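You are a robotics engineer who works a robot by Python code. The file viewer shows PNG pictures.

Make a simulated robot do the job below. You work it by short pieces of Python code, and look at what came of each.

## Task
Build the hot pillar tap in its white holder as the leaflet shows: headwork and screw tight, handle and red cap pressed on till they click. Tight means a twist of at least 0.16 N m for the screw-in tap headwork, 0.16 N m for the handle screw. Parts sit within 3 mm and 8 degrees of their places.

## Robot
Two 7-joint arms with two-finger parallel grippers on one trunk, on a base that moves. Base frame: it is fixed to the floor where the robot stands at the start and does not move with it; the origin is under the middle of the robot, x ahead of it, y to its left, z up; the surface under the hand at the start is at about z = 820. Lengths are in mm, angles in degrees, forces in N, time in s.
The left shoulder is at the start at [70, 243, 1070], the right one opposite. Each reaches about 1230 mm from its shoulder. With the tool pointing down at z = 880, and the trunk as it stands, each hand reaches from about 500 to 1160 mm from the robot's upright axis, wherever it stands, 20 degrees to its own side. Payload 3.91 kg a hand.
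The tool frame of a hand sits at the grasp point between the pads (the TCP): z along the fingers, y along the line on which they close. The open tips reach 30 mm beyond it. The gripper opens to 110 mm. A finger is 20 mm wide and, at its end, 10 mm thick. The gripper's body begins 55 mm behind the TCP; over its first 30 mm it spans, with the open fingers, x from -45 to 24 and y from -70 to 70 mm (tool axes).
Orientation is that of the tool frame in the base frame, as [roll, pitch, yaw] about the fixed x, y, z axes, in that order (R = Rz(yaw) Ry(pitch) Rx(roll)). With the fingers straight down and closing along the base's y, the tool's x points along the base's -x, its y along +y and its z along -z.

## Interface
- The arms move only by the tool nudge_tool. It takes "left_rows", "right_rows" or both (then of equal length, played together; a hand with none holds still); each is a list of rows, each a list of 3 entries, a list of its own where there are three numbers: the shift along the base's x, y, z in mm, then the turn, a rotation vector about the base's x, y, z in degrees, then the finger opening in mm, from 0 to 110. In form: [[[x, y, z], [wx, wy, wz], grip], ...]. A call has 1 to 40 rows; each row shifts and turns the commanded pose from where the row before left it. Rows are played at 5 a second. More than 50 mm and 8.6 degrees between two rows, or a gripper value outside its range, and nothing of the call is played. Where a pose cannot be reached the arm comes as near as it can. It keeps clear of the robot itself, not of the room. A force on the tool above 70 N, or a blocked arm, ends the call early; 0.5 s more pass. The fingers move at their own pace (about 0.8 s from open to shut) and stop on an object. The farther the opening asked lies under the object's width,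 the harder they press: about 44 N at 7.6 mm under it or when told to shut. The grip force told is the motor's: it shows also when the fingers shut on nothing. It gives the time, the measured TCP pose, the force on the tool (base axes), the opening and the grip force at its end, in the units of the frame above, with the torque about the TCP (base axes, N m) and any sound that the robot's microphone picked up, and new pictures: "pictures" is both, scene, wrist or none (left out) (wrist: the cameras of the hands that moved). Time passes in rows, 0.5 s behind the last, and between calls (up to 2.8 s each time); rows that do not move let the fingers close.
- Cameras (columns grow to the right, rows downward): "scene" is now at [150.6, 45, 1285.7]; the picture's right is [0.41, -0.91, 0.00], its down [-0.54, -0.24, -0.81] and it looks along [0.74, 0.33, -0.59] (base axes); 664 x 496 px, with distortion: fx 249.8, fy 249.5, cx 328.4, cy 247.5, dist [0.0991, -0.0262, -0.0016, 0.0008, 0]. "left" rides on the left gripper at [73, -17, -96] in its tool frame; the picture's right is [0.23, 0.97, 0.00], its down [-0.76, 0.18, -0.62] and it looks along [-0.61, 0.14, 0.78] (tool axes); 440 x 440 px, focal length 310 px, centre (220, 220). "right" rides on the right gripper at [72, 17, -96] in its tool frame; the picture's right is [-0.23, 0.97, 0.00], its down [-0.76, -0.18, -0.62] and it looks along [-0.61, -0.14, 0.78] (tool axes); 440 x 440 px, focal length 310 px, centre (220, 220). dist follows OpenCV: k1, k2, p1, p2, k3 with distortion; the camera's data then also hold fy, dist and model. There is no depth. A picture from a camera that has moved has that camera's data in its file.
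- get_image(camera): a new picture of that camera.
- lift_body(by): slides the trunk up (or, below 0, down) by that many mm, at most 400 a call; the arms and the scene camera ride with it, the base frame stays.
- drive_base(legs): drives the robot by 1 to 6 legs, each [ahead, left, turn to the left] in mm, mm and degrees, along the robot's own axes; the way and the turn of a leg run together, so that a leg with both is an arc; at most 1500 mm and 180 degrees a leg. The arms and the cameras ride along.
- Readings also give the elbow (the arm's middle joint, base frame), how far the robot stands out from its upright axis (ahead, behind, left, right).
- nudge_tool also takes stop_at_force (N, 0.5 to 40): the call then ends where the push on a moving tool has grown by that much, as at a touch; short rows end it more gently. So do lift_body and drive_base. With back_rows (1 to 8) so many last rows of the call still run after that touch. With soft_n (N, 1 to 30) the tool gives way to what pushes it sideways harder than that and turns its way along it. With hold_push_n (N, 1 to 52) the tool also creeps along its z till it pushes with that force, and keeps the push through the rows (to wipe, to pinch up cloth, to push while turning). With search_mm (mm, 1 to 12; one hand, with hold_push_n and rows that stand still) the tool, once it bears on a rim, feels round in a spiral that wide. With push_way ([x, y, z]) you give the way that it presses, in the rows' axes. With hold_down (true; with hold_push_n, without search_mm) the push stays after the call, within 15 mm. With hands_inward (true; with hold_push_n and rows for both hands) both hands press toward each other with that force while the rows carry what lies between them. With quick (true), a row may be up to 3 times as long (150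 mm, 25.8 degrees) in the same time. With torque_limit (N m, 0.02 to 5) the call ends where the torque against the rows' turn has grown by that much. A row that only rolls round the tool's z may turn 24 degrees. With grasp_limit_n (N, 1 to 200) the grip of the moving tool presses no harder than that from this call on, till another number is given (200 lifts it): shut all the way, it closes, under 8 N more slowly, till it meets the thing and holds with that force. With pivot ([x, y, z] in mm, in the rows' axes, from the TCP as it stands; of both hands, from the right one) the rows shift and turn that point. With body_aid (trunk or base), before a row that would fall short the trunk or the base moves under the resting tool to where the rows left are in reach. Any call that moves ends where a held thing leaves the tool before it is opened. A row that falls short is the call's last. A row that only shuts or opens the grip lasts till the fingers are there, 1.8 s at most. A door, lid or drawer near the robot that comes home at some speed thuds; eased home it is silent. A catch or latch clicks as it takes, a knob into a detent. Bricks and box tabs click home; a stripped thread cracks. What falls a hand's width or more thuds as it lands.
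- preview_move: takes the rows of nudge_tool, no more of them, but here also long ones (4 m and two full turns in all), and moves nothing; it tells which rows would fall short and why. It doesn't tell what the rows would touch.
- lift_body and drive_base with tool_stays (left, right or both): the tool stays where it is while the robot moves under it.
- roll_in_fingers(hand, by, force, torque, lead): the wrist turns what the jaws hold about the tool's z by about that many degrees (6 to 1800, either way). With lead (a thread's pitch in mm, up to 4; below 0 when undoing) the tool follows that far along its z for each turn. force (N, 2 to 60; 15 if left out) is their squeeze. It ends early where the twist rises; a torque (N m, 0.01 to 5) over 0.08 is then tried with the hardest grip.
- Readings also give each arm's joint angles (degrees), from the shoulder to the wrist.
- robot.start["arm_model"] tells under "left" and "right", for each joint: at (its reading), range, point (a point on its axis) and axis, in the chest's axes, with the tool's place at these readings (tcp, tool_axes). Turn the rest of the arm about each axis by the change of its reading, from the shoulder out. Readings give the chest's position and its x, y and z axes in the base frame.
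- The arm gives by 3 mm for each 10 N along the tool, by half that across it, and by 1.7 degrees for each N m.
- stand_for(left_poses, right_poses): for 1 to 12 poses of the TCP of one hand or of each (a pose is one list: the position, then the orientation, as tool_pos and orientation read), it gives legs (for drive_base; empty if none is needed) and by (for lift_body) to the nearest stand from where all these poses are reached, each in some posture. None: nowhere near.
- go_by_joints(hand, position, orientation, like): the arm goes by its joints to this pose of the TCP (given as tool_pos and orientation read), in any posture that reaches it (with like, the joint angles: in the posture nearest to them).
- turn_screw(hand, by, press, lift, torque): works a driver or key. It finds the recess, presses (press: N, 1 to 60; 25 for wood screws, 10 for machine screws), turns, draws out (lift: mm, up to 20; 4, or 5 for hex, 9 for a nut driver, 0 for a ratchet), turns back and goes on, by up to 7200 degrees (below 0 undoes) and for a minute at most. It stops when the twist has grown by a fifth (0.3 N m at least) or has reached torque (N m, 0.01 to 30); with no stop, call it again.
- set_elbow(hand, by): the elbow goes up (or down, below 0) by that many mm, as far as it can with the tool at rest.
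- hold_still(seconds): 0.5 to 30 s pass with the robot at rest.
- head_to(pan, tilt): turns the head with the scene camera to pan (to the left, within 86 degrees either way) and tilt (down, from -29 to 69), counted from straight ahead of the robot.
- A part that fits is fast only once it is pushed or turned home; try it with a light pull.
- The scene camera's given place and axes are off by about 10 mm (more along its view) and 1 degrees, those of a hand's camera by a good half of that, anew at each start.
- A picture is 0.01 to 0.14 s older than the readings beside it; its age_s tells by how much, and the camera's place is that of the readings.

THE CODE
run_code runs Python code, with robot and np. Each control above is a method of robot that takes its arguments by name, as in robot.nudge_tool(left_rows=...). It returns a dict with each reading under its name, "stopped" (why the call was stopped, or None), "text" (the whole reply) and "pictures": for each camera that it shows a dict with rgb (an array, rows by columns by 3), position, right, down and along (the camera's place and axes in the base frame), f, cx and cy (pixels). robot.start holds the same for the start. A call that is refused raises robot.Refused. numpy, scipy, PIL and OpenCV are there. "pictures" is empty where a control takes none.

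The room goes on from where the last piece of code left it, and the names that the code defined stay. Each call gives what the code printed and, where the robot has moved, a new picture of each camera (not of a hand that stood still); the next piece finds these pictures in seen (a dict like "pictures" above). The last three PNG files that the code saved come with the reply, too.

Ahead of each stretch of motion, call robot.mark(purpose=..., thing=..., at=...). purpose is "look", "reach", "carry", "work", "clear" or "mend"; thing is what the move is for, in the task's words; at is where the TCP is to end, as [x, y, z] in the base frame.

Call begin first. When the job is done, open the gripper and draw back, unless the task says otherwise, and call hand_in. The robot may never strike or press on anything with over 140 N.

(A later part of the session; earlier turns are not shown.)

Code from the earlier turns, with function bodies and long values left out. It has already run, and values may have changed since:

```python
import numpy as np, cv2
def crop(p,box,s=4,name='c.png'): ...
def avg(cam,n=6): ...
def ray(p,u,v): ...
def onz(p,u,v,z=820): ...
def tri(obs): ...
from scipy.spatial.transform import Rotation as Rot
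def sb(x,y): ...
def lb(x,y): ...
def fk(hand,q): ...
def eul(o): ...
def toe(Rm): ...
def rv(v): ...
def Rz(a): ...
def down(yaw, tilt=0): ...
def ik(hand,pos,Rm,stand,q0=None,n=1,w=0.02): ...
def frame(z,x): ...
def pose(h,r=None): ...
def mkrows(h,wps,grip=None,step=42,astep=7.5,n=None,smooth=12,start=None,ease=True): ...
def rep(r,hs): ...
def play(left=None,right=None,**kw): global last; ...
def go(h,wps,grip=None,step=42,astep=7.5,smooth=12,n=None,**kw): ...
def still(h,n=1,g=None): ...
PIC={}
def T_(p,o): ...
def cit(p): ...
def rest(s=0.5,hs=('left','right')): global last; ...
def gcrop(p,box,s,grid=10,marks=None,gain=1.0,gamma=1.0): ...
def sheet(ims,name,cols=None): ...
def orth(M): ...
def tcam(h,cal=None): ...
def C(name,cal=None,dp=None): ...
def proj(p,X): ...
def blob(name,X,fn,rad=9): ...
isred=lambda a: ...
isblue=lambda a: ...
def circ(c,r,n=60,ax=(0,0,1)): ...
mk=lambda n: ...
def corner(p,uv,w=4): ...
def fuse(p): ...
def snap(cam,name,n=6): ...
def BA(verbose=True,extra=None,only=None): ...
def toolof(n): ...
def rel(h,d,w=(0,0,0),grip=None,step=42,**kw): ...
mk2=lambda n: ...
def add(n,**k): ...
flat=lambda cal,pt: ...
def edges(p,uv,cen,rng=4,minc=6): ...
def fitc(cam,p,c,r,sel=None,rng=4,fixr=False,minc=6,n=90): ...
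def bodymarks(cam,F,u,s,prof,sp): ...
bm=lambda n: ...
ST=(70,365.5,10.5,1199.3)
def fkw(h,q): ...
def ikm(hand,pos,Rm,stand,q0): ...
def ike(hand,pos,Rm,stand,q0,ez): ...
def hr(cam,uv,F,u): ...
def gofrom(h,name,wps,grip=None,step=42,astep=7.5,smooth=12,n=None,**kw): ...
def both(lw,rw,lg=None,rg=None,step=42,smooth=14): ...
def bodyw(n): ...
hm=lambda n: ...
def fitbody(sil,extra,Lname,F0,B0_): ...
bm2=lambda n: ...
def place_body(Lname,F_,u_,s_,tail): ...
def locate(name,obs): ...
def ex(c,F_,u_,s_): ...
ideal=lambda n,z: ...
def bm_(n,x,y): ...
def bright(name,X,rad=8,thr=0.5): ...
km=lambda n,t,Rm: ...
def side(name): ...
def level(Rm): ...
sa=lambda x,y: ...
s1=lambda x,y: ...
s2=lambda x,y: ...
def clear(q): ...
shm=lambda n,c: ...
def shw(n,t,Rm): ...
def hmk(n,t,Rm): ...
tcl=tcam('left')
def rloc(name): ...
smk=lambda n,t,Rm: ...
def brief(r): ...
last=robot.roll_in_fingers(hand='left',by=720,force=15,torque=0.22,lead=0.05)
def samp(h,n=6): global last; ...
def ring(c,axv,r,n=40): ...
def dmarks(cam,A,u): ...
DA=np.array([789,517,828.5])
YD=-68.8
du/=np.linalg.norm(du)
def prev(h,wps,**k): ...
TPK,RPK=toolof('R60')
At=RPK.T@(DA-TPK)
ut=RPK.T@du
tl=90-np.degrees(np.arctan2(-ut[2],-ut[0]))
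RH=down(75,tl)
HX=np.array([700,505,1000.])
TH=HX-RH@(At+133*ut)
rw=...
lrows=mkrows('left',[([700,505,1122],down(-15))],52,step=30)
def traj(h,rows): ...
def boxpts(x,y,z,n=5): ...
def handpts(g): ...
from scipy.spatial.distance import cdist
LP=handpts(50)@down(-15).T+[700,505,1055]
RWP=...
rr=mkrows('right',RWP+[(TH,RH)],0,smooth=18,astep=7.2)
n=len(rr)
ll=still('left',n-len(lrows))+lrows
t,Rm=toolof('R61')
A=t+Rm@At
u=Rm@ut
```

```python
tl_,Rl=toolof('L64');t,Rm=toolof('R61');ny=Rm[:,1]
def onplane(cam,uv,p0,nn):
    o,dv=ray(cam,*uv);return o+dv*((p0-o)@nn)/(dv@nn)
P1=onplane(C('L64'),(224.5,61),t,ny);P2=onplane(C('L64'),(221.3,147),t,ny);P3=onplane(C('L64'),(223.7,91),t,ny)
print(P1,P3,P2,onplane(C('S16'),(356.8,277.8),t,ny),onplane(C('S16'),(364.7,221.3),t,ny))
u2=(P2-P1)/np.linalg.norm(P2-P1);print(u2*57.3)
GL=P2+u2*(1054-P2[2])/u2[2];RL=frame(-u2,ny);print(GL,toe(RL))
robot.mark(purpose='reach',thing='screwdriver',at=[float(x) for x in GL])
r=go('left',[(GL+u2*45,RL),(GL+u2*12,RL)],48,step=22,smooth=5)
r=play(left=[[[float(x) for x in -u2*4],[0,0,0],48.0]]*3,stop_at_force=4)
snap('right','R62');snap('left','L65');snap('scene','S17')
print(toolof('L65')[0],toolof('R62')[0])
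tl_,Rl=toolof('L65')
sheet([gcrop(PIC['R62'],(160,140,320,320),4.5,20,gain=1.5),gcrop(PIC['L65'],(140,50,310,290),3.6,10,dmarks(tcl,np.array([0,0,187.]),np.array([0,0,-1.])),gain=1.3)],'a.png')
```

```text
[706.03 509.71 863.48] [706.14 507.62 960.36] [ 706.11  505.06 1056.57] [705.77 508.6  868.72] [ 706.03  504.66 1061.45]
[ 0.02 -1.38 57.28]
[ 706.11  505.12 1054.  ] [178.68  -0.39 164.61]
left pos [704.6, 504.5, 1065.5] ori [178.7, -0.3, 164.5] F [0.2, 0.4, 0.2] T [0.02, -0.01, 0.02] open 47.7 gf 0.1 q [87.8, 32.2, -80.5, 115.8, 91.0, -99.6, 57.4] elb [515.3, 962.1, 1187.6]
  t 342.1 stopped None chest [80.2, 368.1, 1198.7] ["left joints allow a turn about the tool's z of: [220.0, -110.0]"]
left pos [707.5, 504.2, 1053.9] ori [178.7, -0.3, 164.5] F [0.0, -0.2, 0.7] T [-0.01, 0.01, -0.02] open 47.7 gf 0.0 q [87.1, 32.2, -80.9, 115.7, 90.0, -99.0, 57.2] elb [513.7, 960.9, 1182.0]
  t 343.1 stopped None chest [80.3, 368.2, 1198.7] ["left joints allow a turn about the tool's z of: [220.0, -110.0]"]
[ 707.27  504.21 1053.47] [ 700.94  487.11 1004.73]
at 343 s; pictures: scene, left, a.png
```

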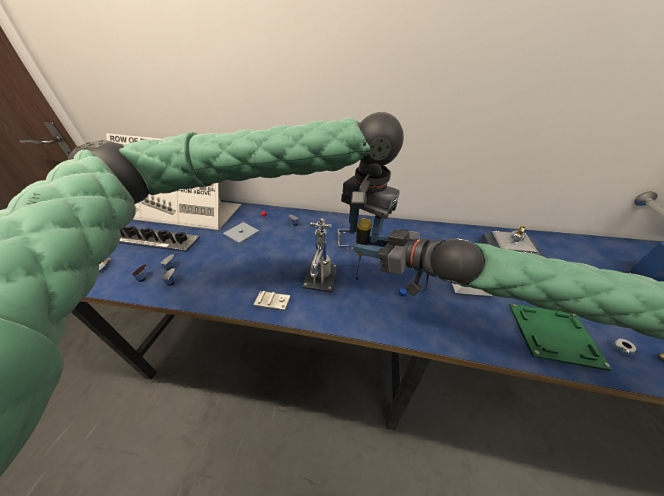

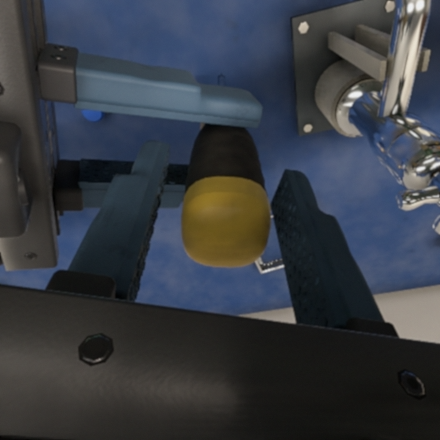

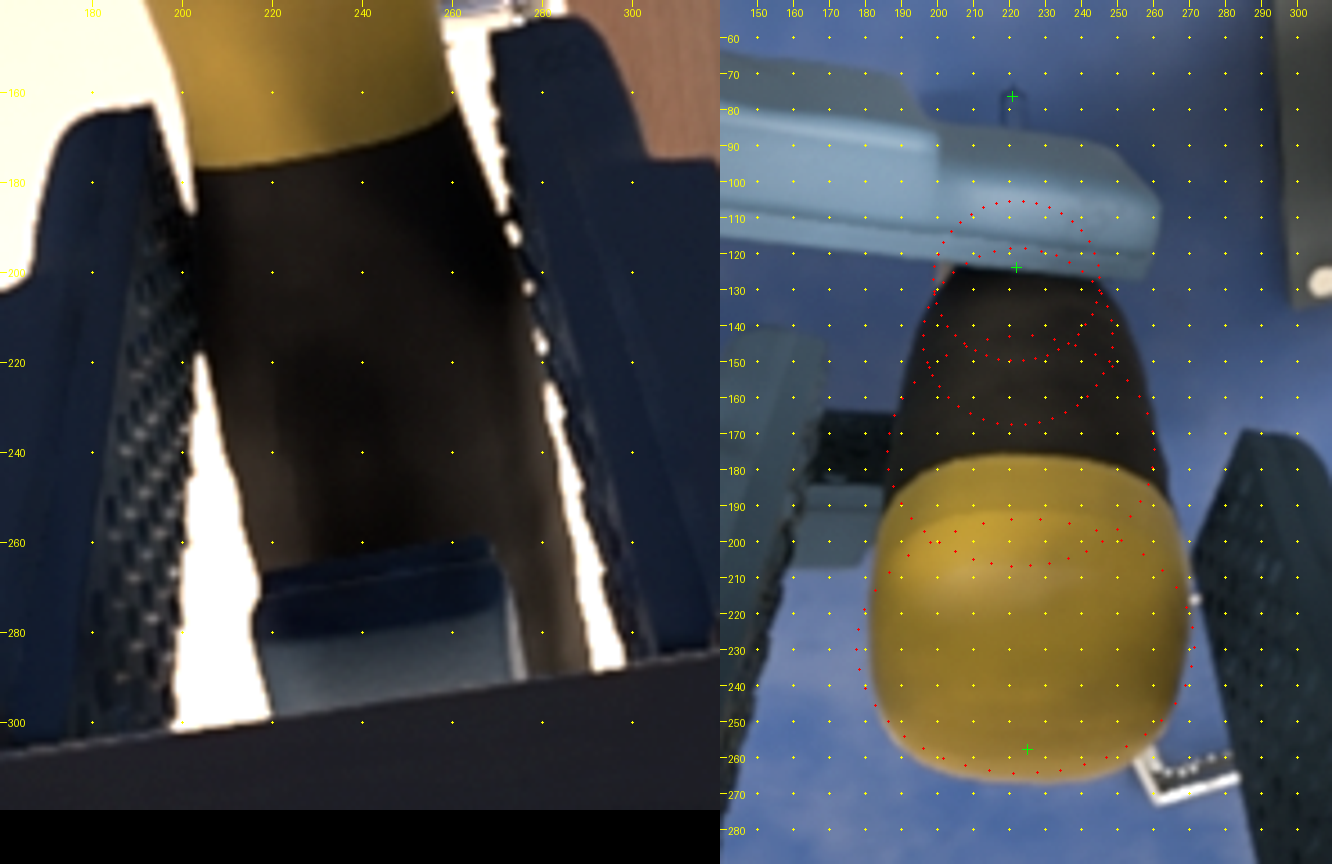

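```python
t,Rm=toolof('R62');tl_,Rl=toolof('L65')
Pf=onplane(C('R62'),(243,263),tl_-Rl[:,1]*24.9,Rl[:,1]);Pd=onplane(C('R62'),(249,259),tl_,Rl[:,1])
off=(Pf-t)@Rm[:,1];print('finger off',off,'handle',(Pd-t)@Rm[:,1],'by readings',(tl_-t)@Rm[:,1])
d=-Rm[:,1]*np.clip(off,-1.6,1.6)
robot.mark(purpose='reach',thing='screwdriver',at=[float(x) for x in tl_+d])
r=play(left=[[[float(x) for x in d],[0,0,0],42.0],[[0,0,0],[0,0,0],42.0]]+still('left',3,0),grasp_limit_n=200)
snap('right','R63');snap('left','L66')
HL=toolof('L66');HR=toolof('R63');print(HL[0],HR[0])
sheet([gcrop(PIC['R63'],(160,80,320,320),3.6,20,gain=1.5),gcrop(PIC['L66'],(140,50,310,290),3.6,10,dmarks(tcl,np.array([0,0,187.]),np.array([0,0,-1.])),gain=1.3)],'a.png')
```

```text
finger off -1.434146324017475 handle -0.8172841039666485 by readings -1.2213697454665227
left pos [705.6, 506.3, 1052.7] ori [178.5, -0.5, 164.7] F [-0.1, 1.7, -0.2] T [-0.09, -0.01, -0.1] open 28.4 gf 43.5 q [87.0, 32.2, -81.0, 115.9, 90.0, -99.2, 57.3] elb [513.7, 960.9, 1182.0]
  t 344.5 stopped None chest [80.2, 368.1, 1198.7] ['left_mean force: [-0.2, 0.34, -0.06]', 'right_mean force: [0.19, -0.3, -1.12]', "left joints allow a turn about the tool's z of: [220.0, -110.0]"]
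[ 706.06  505.46 1052.93] [ 700.98  487.21 1004.45]
at 345 s; pictures: scene, left, a.png
```

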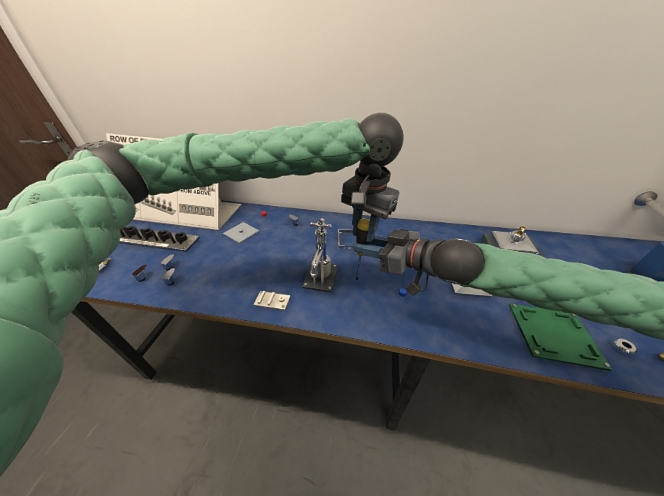

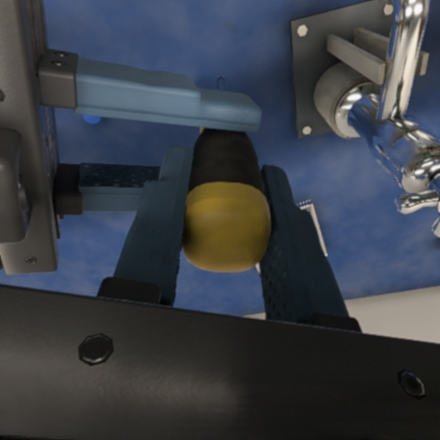

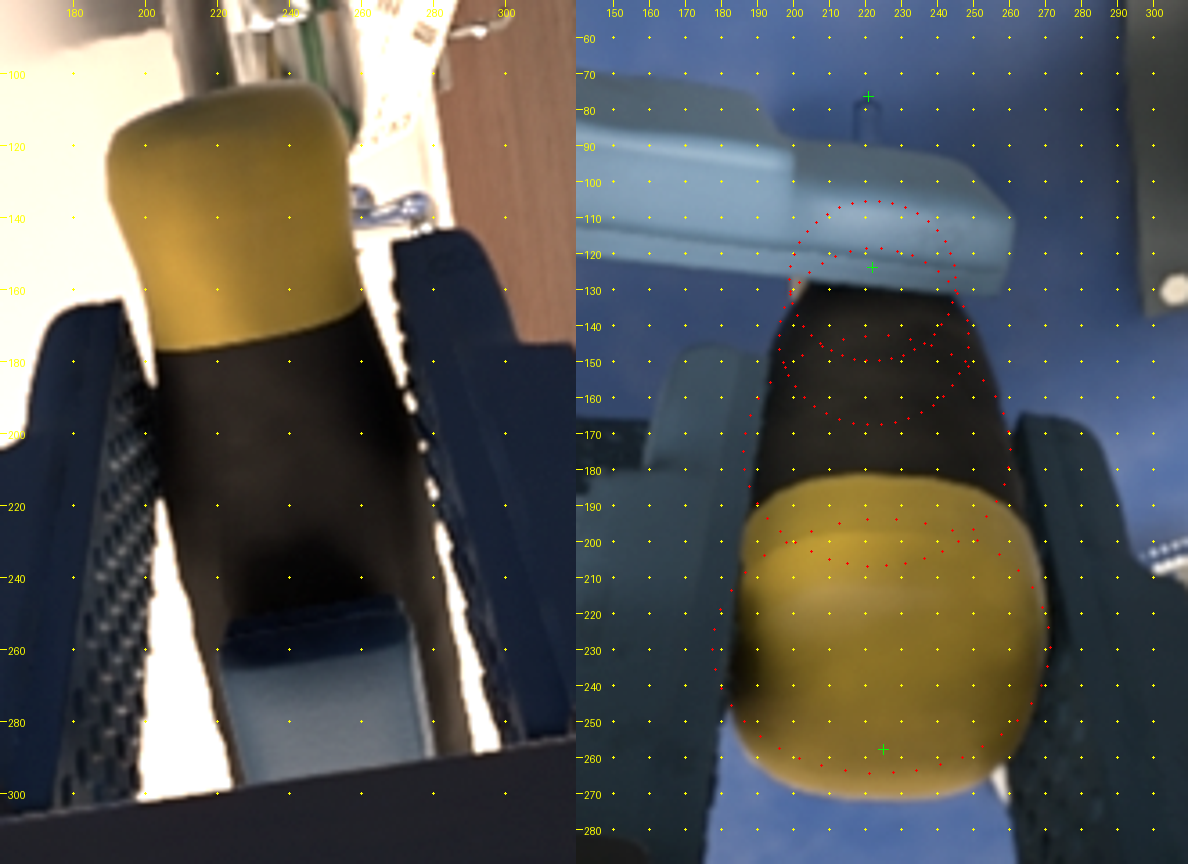

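```python
ROBS=(np.array([692,458,1032.]),down(74,52))
rr=[[[0,0,0],[0,0,0],72.0]]+mkrows('right',[(ROBS[0]+[2,4,-16],down(74.5,68)),ROBS],72,step=25)
pl,Rl=pose('left');LP=handpts(29)@Rl.T+pl
print([cdist(handpts(72)@Rm.T+p,LP).min().round(0) for p,Rm in traj('right',rr)])
print([cdist(handpts(72)[500:]@Rm.T+p,LP).min().round(0) for p,Rm in traj('right',rr)])
ST2=(ST[0],ST[1],ST[2],ST[3]+182)
for ez in (1130,1200,1260): print(ike('right',*ROBS,ST2,last['right_joint angles'],ez))
```

```text
[np.float64(26.0), np.float64(26.0), np.float64(26.0), np.float64(15.0), np.float64(4.0), np.float64(0.0)]
[np.float64(35.0), np.float64(33.0), np.float64(26.0), np.float64(15.0), np.float64(4.0), np.float64(0.0)]
(array([  47.,   48.,  -70.,  126., -129.,   44., -169.]), 0.0, 3.2, array([ 540., -180., 1130.]))
(array([  61.,   50.,  -85.,  126., -132.,   36., -159.]), 0.0, 12.6, array([ 576., -185., 1200.]))
(array([  72.,   50.,  -98.,  126., -137.,   31., -149.]), 0.0, 18.2, array([ 604., -179., 1260.]))
at 345 s; pictures: none, as the robot has not moved
```

```python
SH=np.array([733.6,628,1023.5]);LT=187.
ROBS=(np.array([694,478,1040.]),down(74,54))
pl,Rl=pose('left')
ll=mkrows('left',[([pl[0]+2,pl[1]+10,1150],down(-15)),([714,545,1236],down(-15)),([SH[0],SH[1],SH[2]+LT+20],down(-15))],0,step=30,smooth=14)
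n=len(ll);print(n)
rr=mkrows('right',[(ROBS[0]+[1,-12,-28],down(74.5,72)),ROBS],72,n=n-1)
ll=still('left',1,0)+ll;rr=[[[0,0,0],[0,0,0],72.0]]*2+rr
for (p,Rm),(pl,Rl) in zip(traj('right',rr),traj('left',ll)):
    D=np.array([pl+Rl[:,2]*s for s in np.linspace(0,187,20)]);RPt=handpts(72)@Rm.T+p
    print(p.round(0),'tip',D[-1].round(0),cdist(RPt,handpts(29)@Rl.T+pl).min().round(0),cdist(D,RPt).min().round(0))
print(robot.preview_move(left_rows=ll,right_rows=rr)['text'])
```

```text
11
[ 701.  487. 1005.] tip [705. 511. 866.] 26.0 35.0
[ 701.  487. 1005.] tip [706. 512. 882.] 34.0 34.0
[ 699.  480. 1007.] tip [706. 514. 909.] 46.0 35.0
[ 696.  471. 1012.] tip [707. 515. 937.] 61.0 38.0
[ 695.  468. 1015.] tip [708. 518. 964.] 76.0 41.0
[ 695.  469. 1019.] tip [710. 525. 990.] 93.0 45.0
[ 695.  471. 1023.] tip [ 712.  534. 1016.] 112.0 50.0
[ 694.  472. 1027.] tip [ 714.  544. 1039.] 129.0 59.0
[ 694.  474. 1031.] tip [ 719.  564. 1047.] 142.0 76.0
[ 694.  476. 1035.] tip [ 725.  591. 1046.] 154.0 98.0
[ 694.  477. 1038.] tip [ 731.  617. 1044.] 168.0 122.0
[ 694.  478. 1040.] tip [ 734.  628. 1044.] 174.0 131.0
every row is in reach
at 345 s; pictures: scene
```

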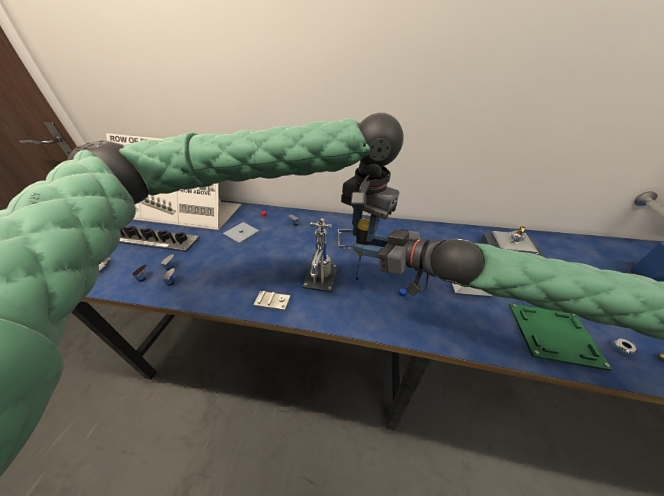

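```python
robot.mark(purpose='carry',thing='screwdriver',at=[733.6,628,1217])
r=play(left=still('left',1,0)+ll,right=still('right',1,72)+rr)
snap('right','R64');snap('left','L67');snap('scene','S18')
tl_,Rl=toolof('L67');print(tl_,toe(Rl),toolof('R64')[0])
def dview(ln,rn,fn='a.png'):
    tl_,Rl=toolof(ln);axp=np.array([tl_+Rl[:,2]*s for s in (86,140,LT)])
    uu,vv=proj(C(rn),SH)[0].astype(int)
    sheet([gcrop(PIC[ln],(185,40,260,120),10,5,[(proj(C(ln),axp),(255,0,0)),(proj(C(ln),SH),(0,255,0))],gain=1.2),gcrop(PIC[rn],(uu-30,vv-20,uu+30,vv+60),10,5,[(proj(C(rn),axp),(255,0,0)),(proj(C(rn),SH),(0,255,0))])],fn)
dview('L67','R64')
```

```text
left pos [733.3, 625.4, 1231.5] ori [-179.9, 0.5, 164.8] F [0.0, -1.3, -1.4] T [-0.02, -0.02, 0.02] open 28.4 gf 43.7 q [102.5, 41.4, -80.2, 108.8, 104.3, -103.3, 44.0] elb [444.3, 1020.2, 1299.5]
right pos [691.4, 480.0, 1039.6] ori [-179.6, 54.1, -105.5] F [-1.3, 0.8, -0.8] T [0.01, 0.0, -0.02] open 72.3 gf 0.0 q [94.0, 49.2, -100.0, 131.6, -121.6, 33.8, -144.7] elb [625.5, -164.5, 1220.0]
  t 348.7 stopped None chest [78.9, 368.1, 1199.1] ["left joints allow a turn about the tool's z of: [210.0, -130.0]", "right joints allow a turn about the tool's z of: [360.0, -80.0]"]
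[ 732.51  625.31 1231.5 ] [-179.94    0.49  164.78] [ 691.05  479.49 1039.66]
at 349 s; pictures: scene, right, left, a.png
```

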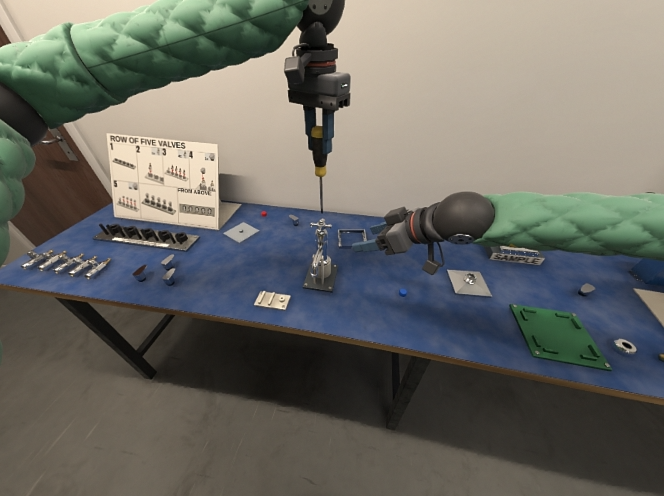

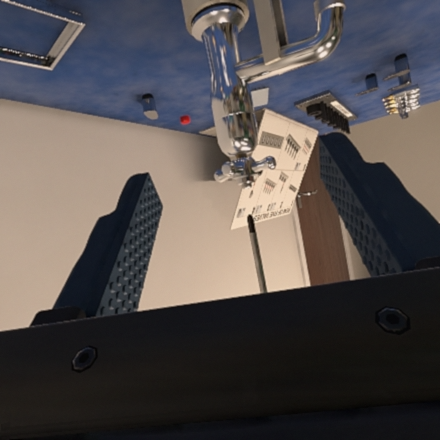

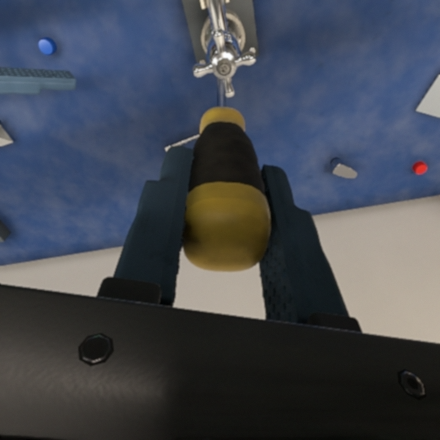

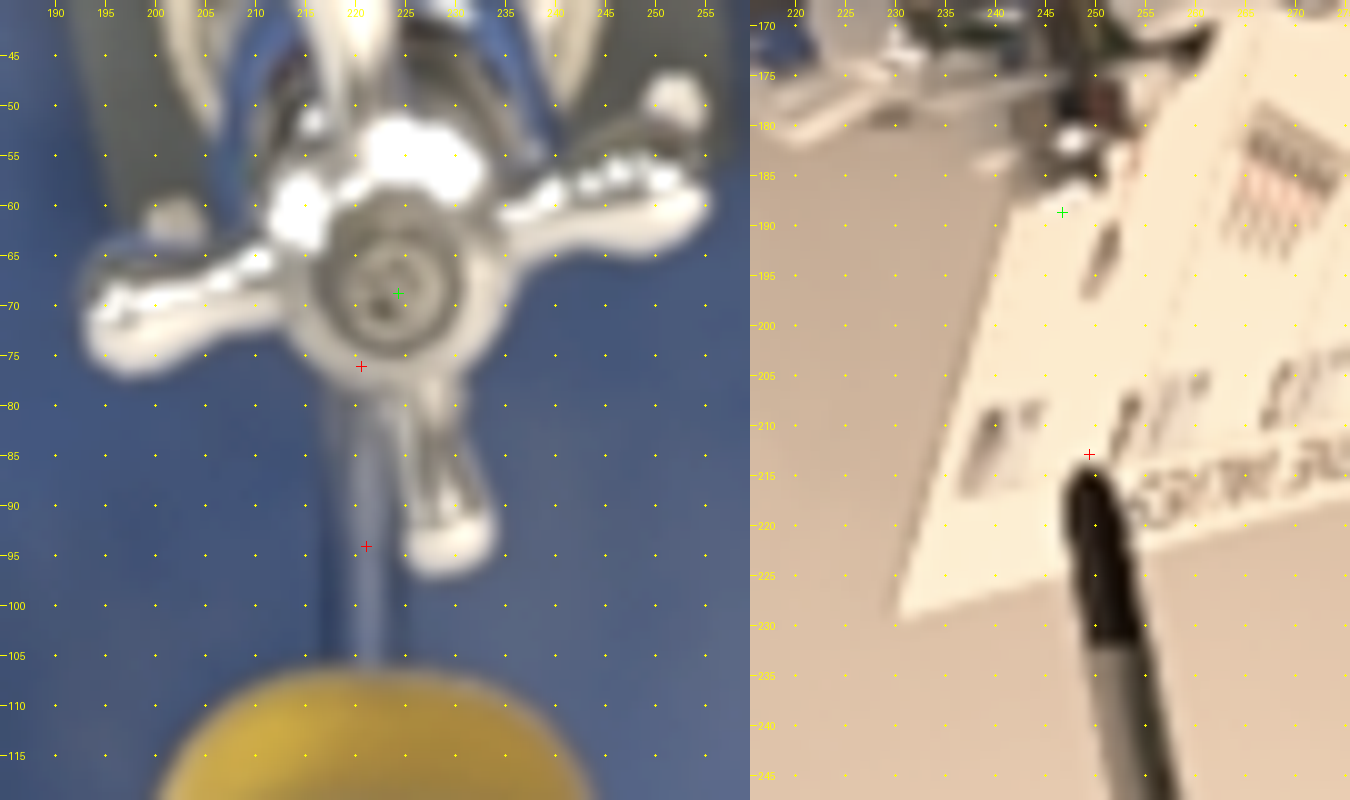

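```python
LT=186.
Sh=tri([(C('L67'),223.6,68.2),(C('R64'),246.5,188)]);Tp=tri([(C('L67'),220.4,76.7),(C('R64'),249.3,214)]);print(Sh,Tp)
d=Sh[0]+[0,0,6]-Tp[0];print(d)
r=play(left=[[[float(d[0]*a),float(d[1]*a),float(d[2]*b)],[0,0,0],0.0] for a,b in ((.4,.25),(.35,.3),(.25,.25),(0,.2))],stop_at_force=4)
snap('right','R65');snap('left','L68');print(toolof('L68')[0])
dview('L68','R65')
```

```text
(array([ 733.34,  627.35, 1022.87]), [0.15, 0.15]) (array([ 734.18,  624.46, 1045.35]), [0.01, 0.01])
[ -0.84   2.89 -16.49]
left pos [731.9, 629.7, 1214.7] ori [-179.9, 0.5, 164.8] F [0.7, 0.3, -0.9] T [0.03, -0.02, 0.03] open 28.4 gf 43.7 q [101.3, 42.1, -80.5, 109.7, 103.2, -102.5, 43.9] elb [439.8, 1025.8, 1292.4]
  t 349.8 stopped None chest [79.0, 368.3, 1199.1] ["left joints allow a turn about the tool's z of: [210.0, -130.0]"]
[ 732.56  630.43 1214.95]
at 350 s; pictures: scene, left, a.png
```

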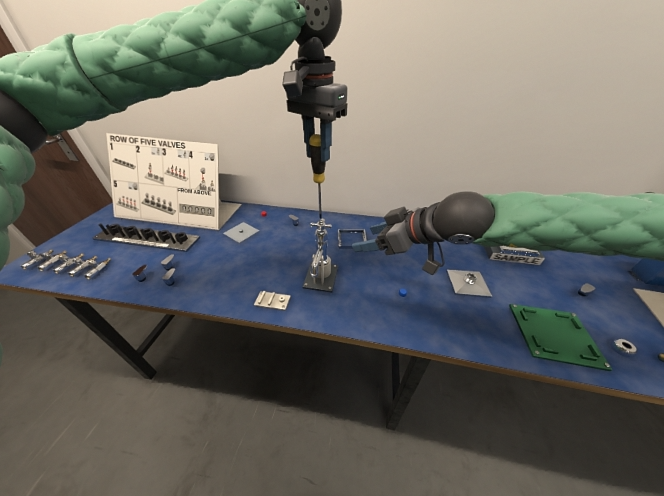

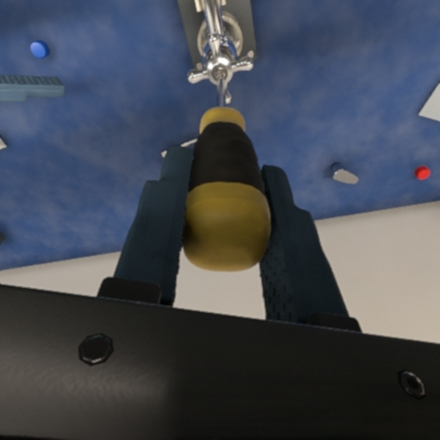

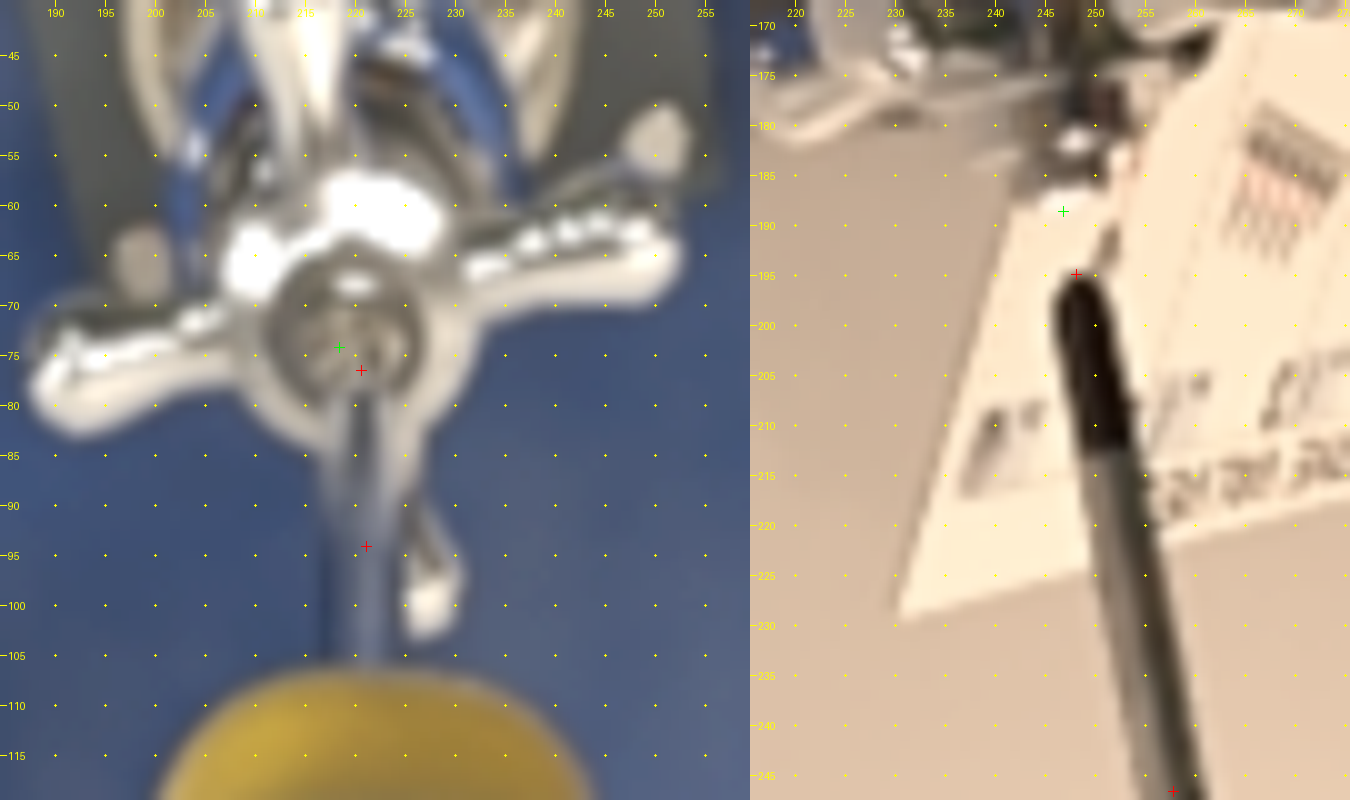

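```python
Sh=tri([(C('L68'),218.9,73.8),(C('R65'),246.5,188)]);Tp=tri([(C('L68'),220.4,76.7),(C('R65'),247.9,195)]);print(Sh,Tp)
d=Sh[0]+[0,0,5]-Tp[0];print(d)
robot.mark(purpose='work',thing='handle screw',at=[733,628,1207])
r=play(left=[[[float(x) for x in d],[0,0,0],0.0]],stop_at_force=4)
snap('right','R66');snap('left','L69');print(toolof('L69')[0])
dview('L69','R66','b.png')
last=robot.turn_screw(hand='left',by=360,press=10,lift=4,torque=0.24)
brief(last)
snap('right','R67');snap('left','L70');print(toolof('L70')[0])
dview('L70','R67')
```

```text
(array([ 733.7 ,  628.29, 1022.78]), [0.23, 0.23]) (array([ 734.2 ,  629.58, 1028.96]), [0.02, 0.02])
[-0.5  -1.29 -1.17]
left pos [731.8, 629.8, 1212.3] ori [-179.9, 0.5, 164.8] F [0.0, 0.3, -0.2] T [-0.01, 0.01, -0.01] open 28.4 gf 44.5 q [101.2, 42.1, -80.5, 109.8, 103.1, -102.4, 44.0] elb [439.8, 1024.3, 1289.0]
  t 350.5 stopped None chest [79.0, 368.2, 1199.2] ["left joints allow a turn about the tool's z of: [210.0, -130.0]"]
[ 732.21  629.22 1212.61]
clock: 371.4
left_tool_pos: [733.0, 629.5, 1205.9]
left_orientation: [179.9, 0.9, 89.7]
left_wrist_force: [1.1, 0.3, 0.9]
left_wrist_torque: [-0.08, -0.03, -0.03]
left_opening: 28.4
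left_grip_force: 44.0
left_joint angles: [94.9, 41.3, -73.2, 109.7, 100.4, -106.6, -30.4]
left_elbow: [449.9, 1020.5, 1249.6]
turned: 4.0
stopped: the twist has grown
[ 733.53  630.86 1206.18]
at 371 s; pictures: scene, left, b.png, a.png
```

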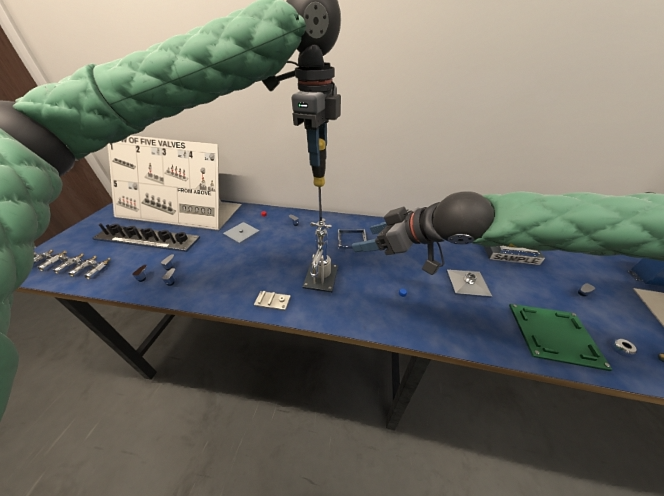

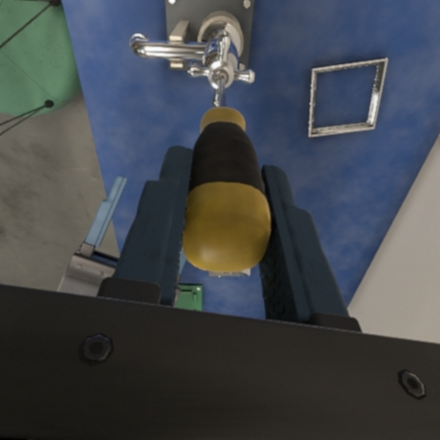

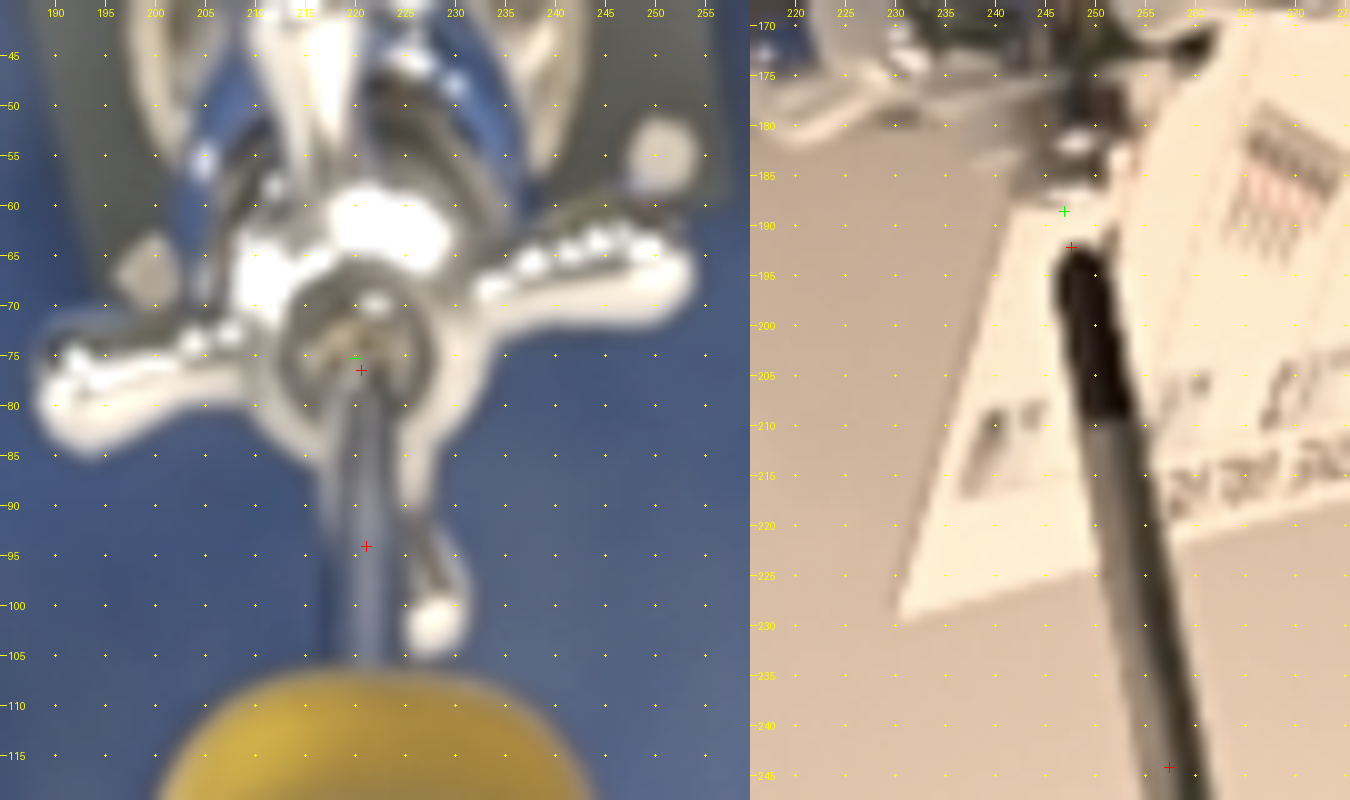

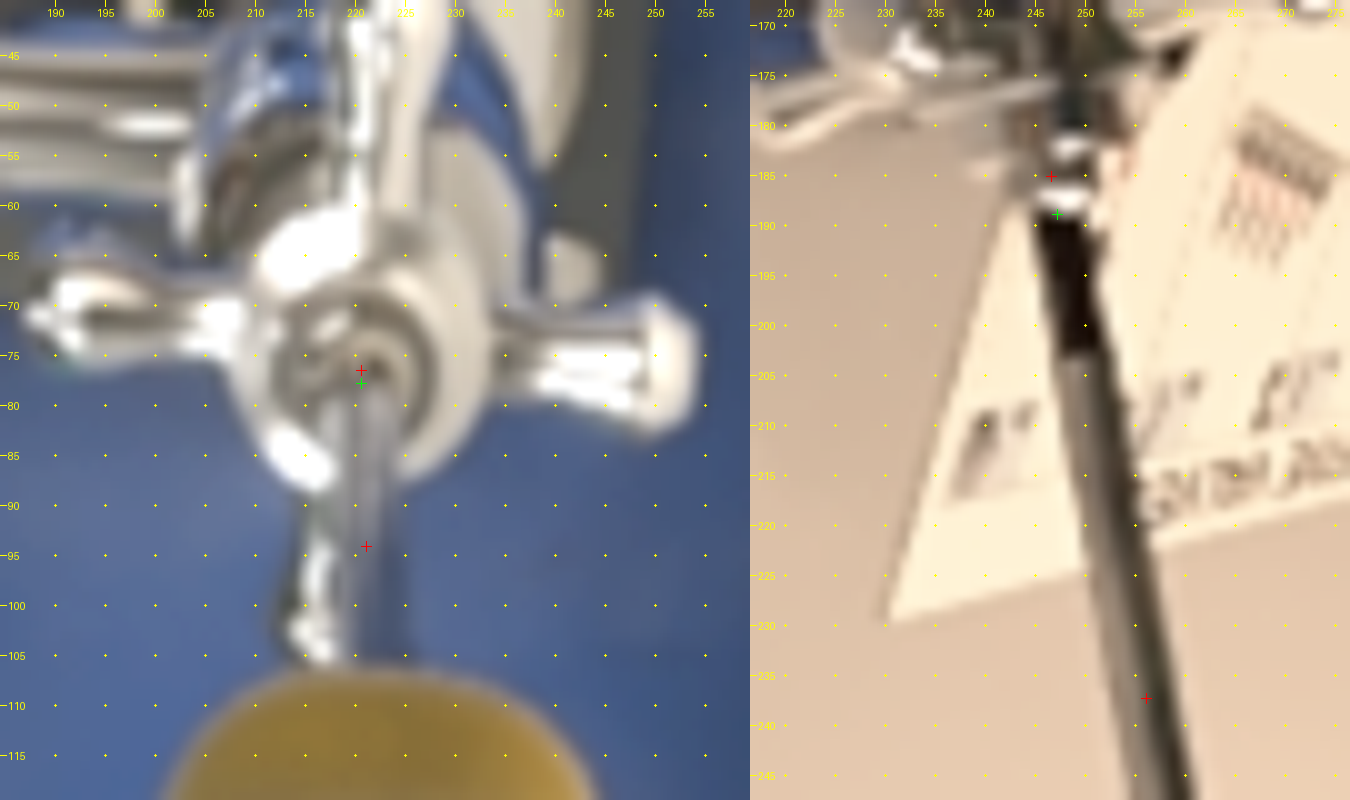

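```python
p,Rm=pose('left');zt=Rm[:,2]
r=play(left=[[[float(x) for x in zt*1.4],[0,0,0],0.0]]*2,stop_at_force=12)
r=play(left=[[[0,0,0],[float(x) for x in zt*1.0],0.0] for i in range(14)],torque_limit=0.22,hold_push_n=12)
T1,F1=samp('left',2)
snap('right','R68');snap('left','L71');print(toolof('L71')[0])
dview('L71','R68')
```

```text
left pos [733.1, 630.7, 1206.5] ori [179.9, 0.6, 89.6] F [-0.9, -0.6, 7.7] T [0.04, 0.03, 0.01] open 28.4 gf 44.0 q [98.0, 42.0, -77.4, 109.7, 101.7, -103.9, -31.0] elb [445.9, 1024.9, 1270.7]
  t 372.2 stopped None chest [78.4, 370.4, 1200.0] ["left joints allow a turn about the tool's z of: [140.0, -210.0]"]
left pos [732.5, 630.9, 1206.1] ori [179.8, 1.1, 83.9] F [-0.2, -1.0, 1.0] T [-0.09, 0.0, 0.14] open 28.4 gf 43.3 q [97.5, 42.0, -76.6, 109.8, 101.8, -104.2, -36.8] elb [444.4, 1024.7, 1263.9]
  t 374.3 stopped stopped in row 8 (left hand): the torque grew by the amount asked; the commanded pose is now the measured one chest [79.1, 370.1, 1199.8] ["left joints allow a turn about the tool's z of: [130.0, -210.0]", 'stopped in row 8 (left hand): the torque grew by the amount asked; the commanded pose is now the measured one']
clock 374.8 375.3 Tz [0.12, 0.12] 
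 mean T [-0.12, -0.005, 0.12] F [ 0.29 -0.46  1.18]
[ 732.85  631.05 1205.63]
at 375 s; pictures: scene, left, a.png
```

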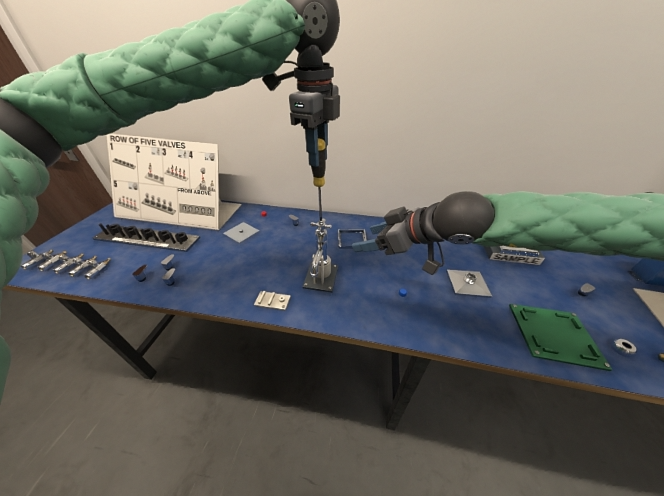

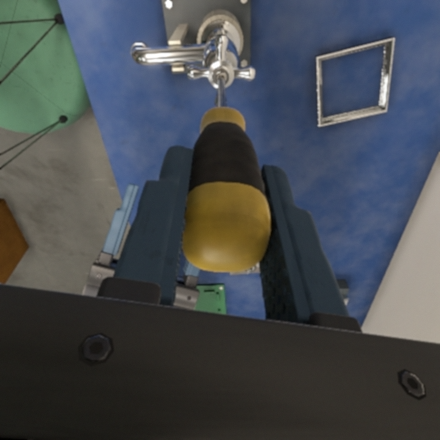

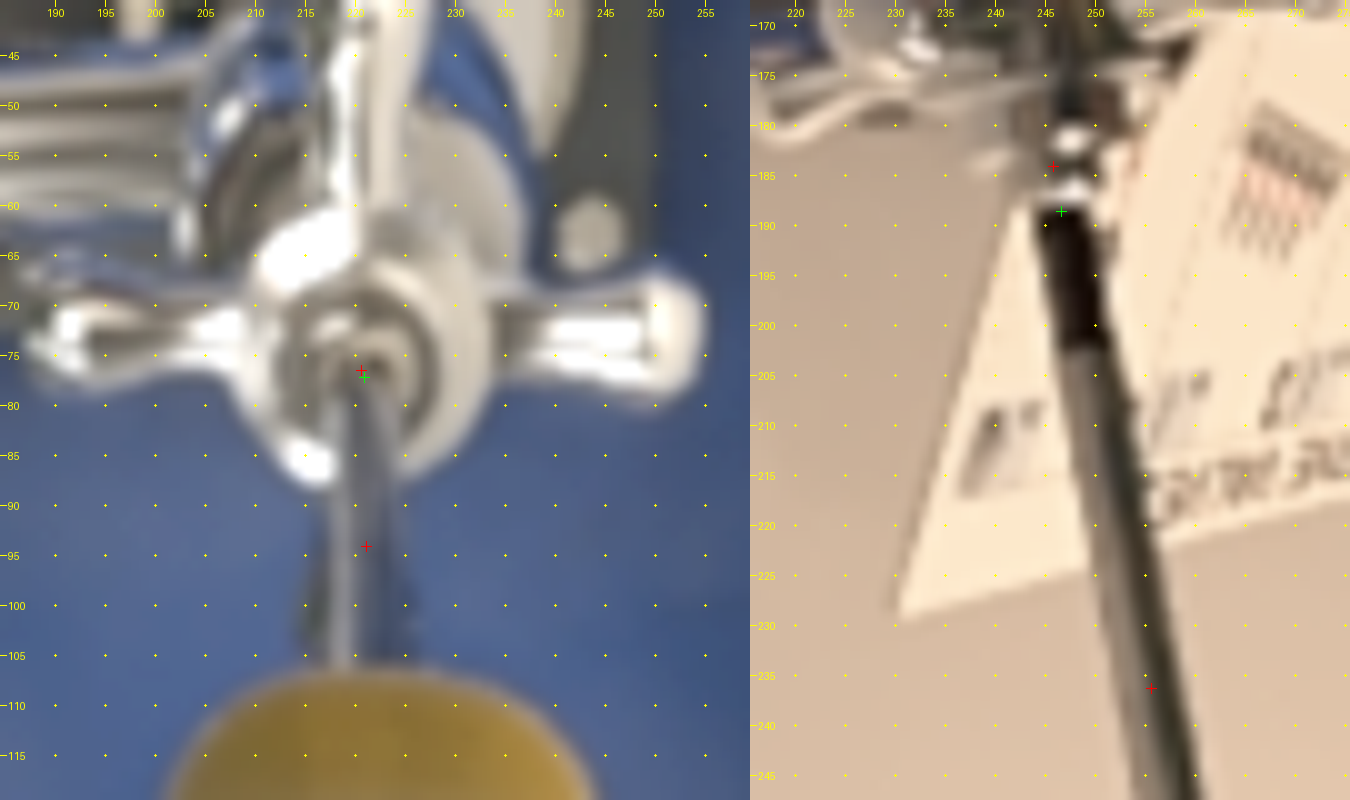

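```python
p,Rm=pose('left');zt=Rm[:,2]
robot.mark(purpose='clear',thing='handle screw',at=[733,631,1230])
r=play(left=[[[0,0,0],[float(x) for x in -zt*2.2],0.0]]+[[[float(x) for x in -zt*s],[0,0,0],0.0] for s in (1.5,3,4.5)],stop_at_force=6)
assert r['stopped'] is None
robot.mark(purpose='carry',thing='screwdriver',at=[float(x) for x in HL[0]])
pl,Rl=pose('left')
ll=mkrows('left',[([pl[0],pl[1]-3,1234],down(-90)),([714,545,1232],down(-48)),([707,513,1150],down(-18)),(HL[0]+[0,0,0.5],HL[1])],0,step=28,smooth=12)
n=len(ll);print(n)
rr=mkrows('right',[(ROBS[0]+[1,-12,-28],down(74.5,72)),(HR[0],HR[1])],62,n=n)
for (p,Rm),(pl,Rl) in zip(traj('right',rr),traj('left',ll)):
    D=np.array([pl+Rl[:,2]*s for s in np.linspace(0,187,20)]);RPt=handpts(62)@Rm.T+p
    a,b=cdist(RPt,handpts(29)@Rl.T+pl).min().round(0),cdist(D,RPt).min().round(0)
    print(p.round(0),'tip',D[-1].round(0),a,b);assert a>15 and b>26
    assert D[-1][2]>1030 or np.linalg.norm(D[-1][:2]-SH[:2])>70
r=play(left=ll,right=rr)
snap('right','R69');snap('left','L72')
def rel(a,b): return a[1].T@(b[0]-a[0]),np.degrees(Rot.from_matrix(a[1].T@b[1]).as_rotvec())
print(rel(HL,HR),rel(toolof('L72'),toolof('R69')))
sheet([gcrop(PIC['R69'],(140,60,340,320),3.4,20,gain=1.5),gcrop(PIC['R63'],(140,60,340,320),3.4,20,gain=1.5)],'a.png')
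```

```text
left pos [732.0, 630.1, 1216.8] ori [179.9, 0.9, 85.8] F [-0.5, 0.1, -0.6] T [0.01, -0.05, 0.02] open 28.4 gf 43.8 q [101.1, 42.4, -80.3, 109.6, 103.7, -102.1, -35.5] elb [436.2, 1025.4, 1288.9]
  t 376.6 stopped None chest [79.0, 370.1, 1200.3] ["left joints allow a turn about the tool's z of: [130.0, -210.0]"]
15
[ 691.  479. 1038.] tip [ 732.  626. 1042.] 181.0 127.0
[ 692.  478. 1036.] tip [ 729.  613. 1047.] 175.0 117.0
[ 692.  477. 1033.] tip [ 726.  599. 1046.] 165.0 104.0
[ 692.  476. 1031.] tip [ 723.  585. 1046.] 157.0 92.0
[ 693.  474. 1029.] tip [ 720.  570. 1046.] 149.0 80.0
[ 693.  473. 1026.] tip [ 716.  556. 1045.] 143.0 68.0
[ 693.  472. 1024.] tip [ 714.  544. 1039.] 134.0 57.0
[ 694.  471. 1021.] tip [ 712.  535. 1020.] 118.0 49.0
[ 694.  470. 1019.] tip [ 710.  528. 1000.] 102.0 43.0
[ 695.  469. 1016.] tip [708. 520. 980.] 86.0 39.0
[ 695.  469. 1014.] tip [707. 514. 958.] 71.0 35.0
[ 696.  472. 1011.] tip [707. 512. 932.] 56.0 32.0
[ 698.  477. 1008.] tip [706. 512. 905.] 46.0 31.0
[ 700.  484. 1006.] tip [706. 511. 877.] 28.0 31.0
[ 701.  487. 1004.] tip [706. 511. 866.] 22.0 31.0
left pos [708.1, 507.5, 1050.5] ori [178.5, -0.8, 164.6] F [0.7, -0.4, -1.5] T [0.01, 0.0, -0.01] open 28.4 gf 43.5 q [98.5, 32.6, -94.4, 115.4, 95.8, -88.7, 56.3] elb [504.5, 961.5, 1267.9]
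right pos [700.1, 485.1, 1004.4] ori [177.7, 75.3, -108.0] F [-0.3, 1.5, -0.1] T [0.0, 0.01, 0.01] open 62.4 gf 0.0 q [68.3, 51.8, -83.7, 130.0, -149.3, 20.1, -136.1] elb [590.0, -189.0, 1068.9]
  t 380.1 stopped None chest [78.3, 368.1, 1199.8] ["left joints allow a turn about the tool's z of: [220.0, -140.0]", "right joints allow a turn about the tool's z of: [360.0, -50.0]"]
(array([ -0.35, -20.19,  47.97]), array([-57.07, -57.13, -76.17])) (array([  0.37, -25.3 ,  44.95]), array([-56.82, -57.49, -76.08]))
at 380 s; pictures: scene, right, left, a.png
```

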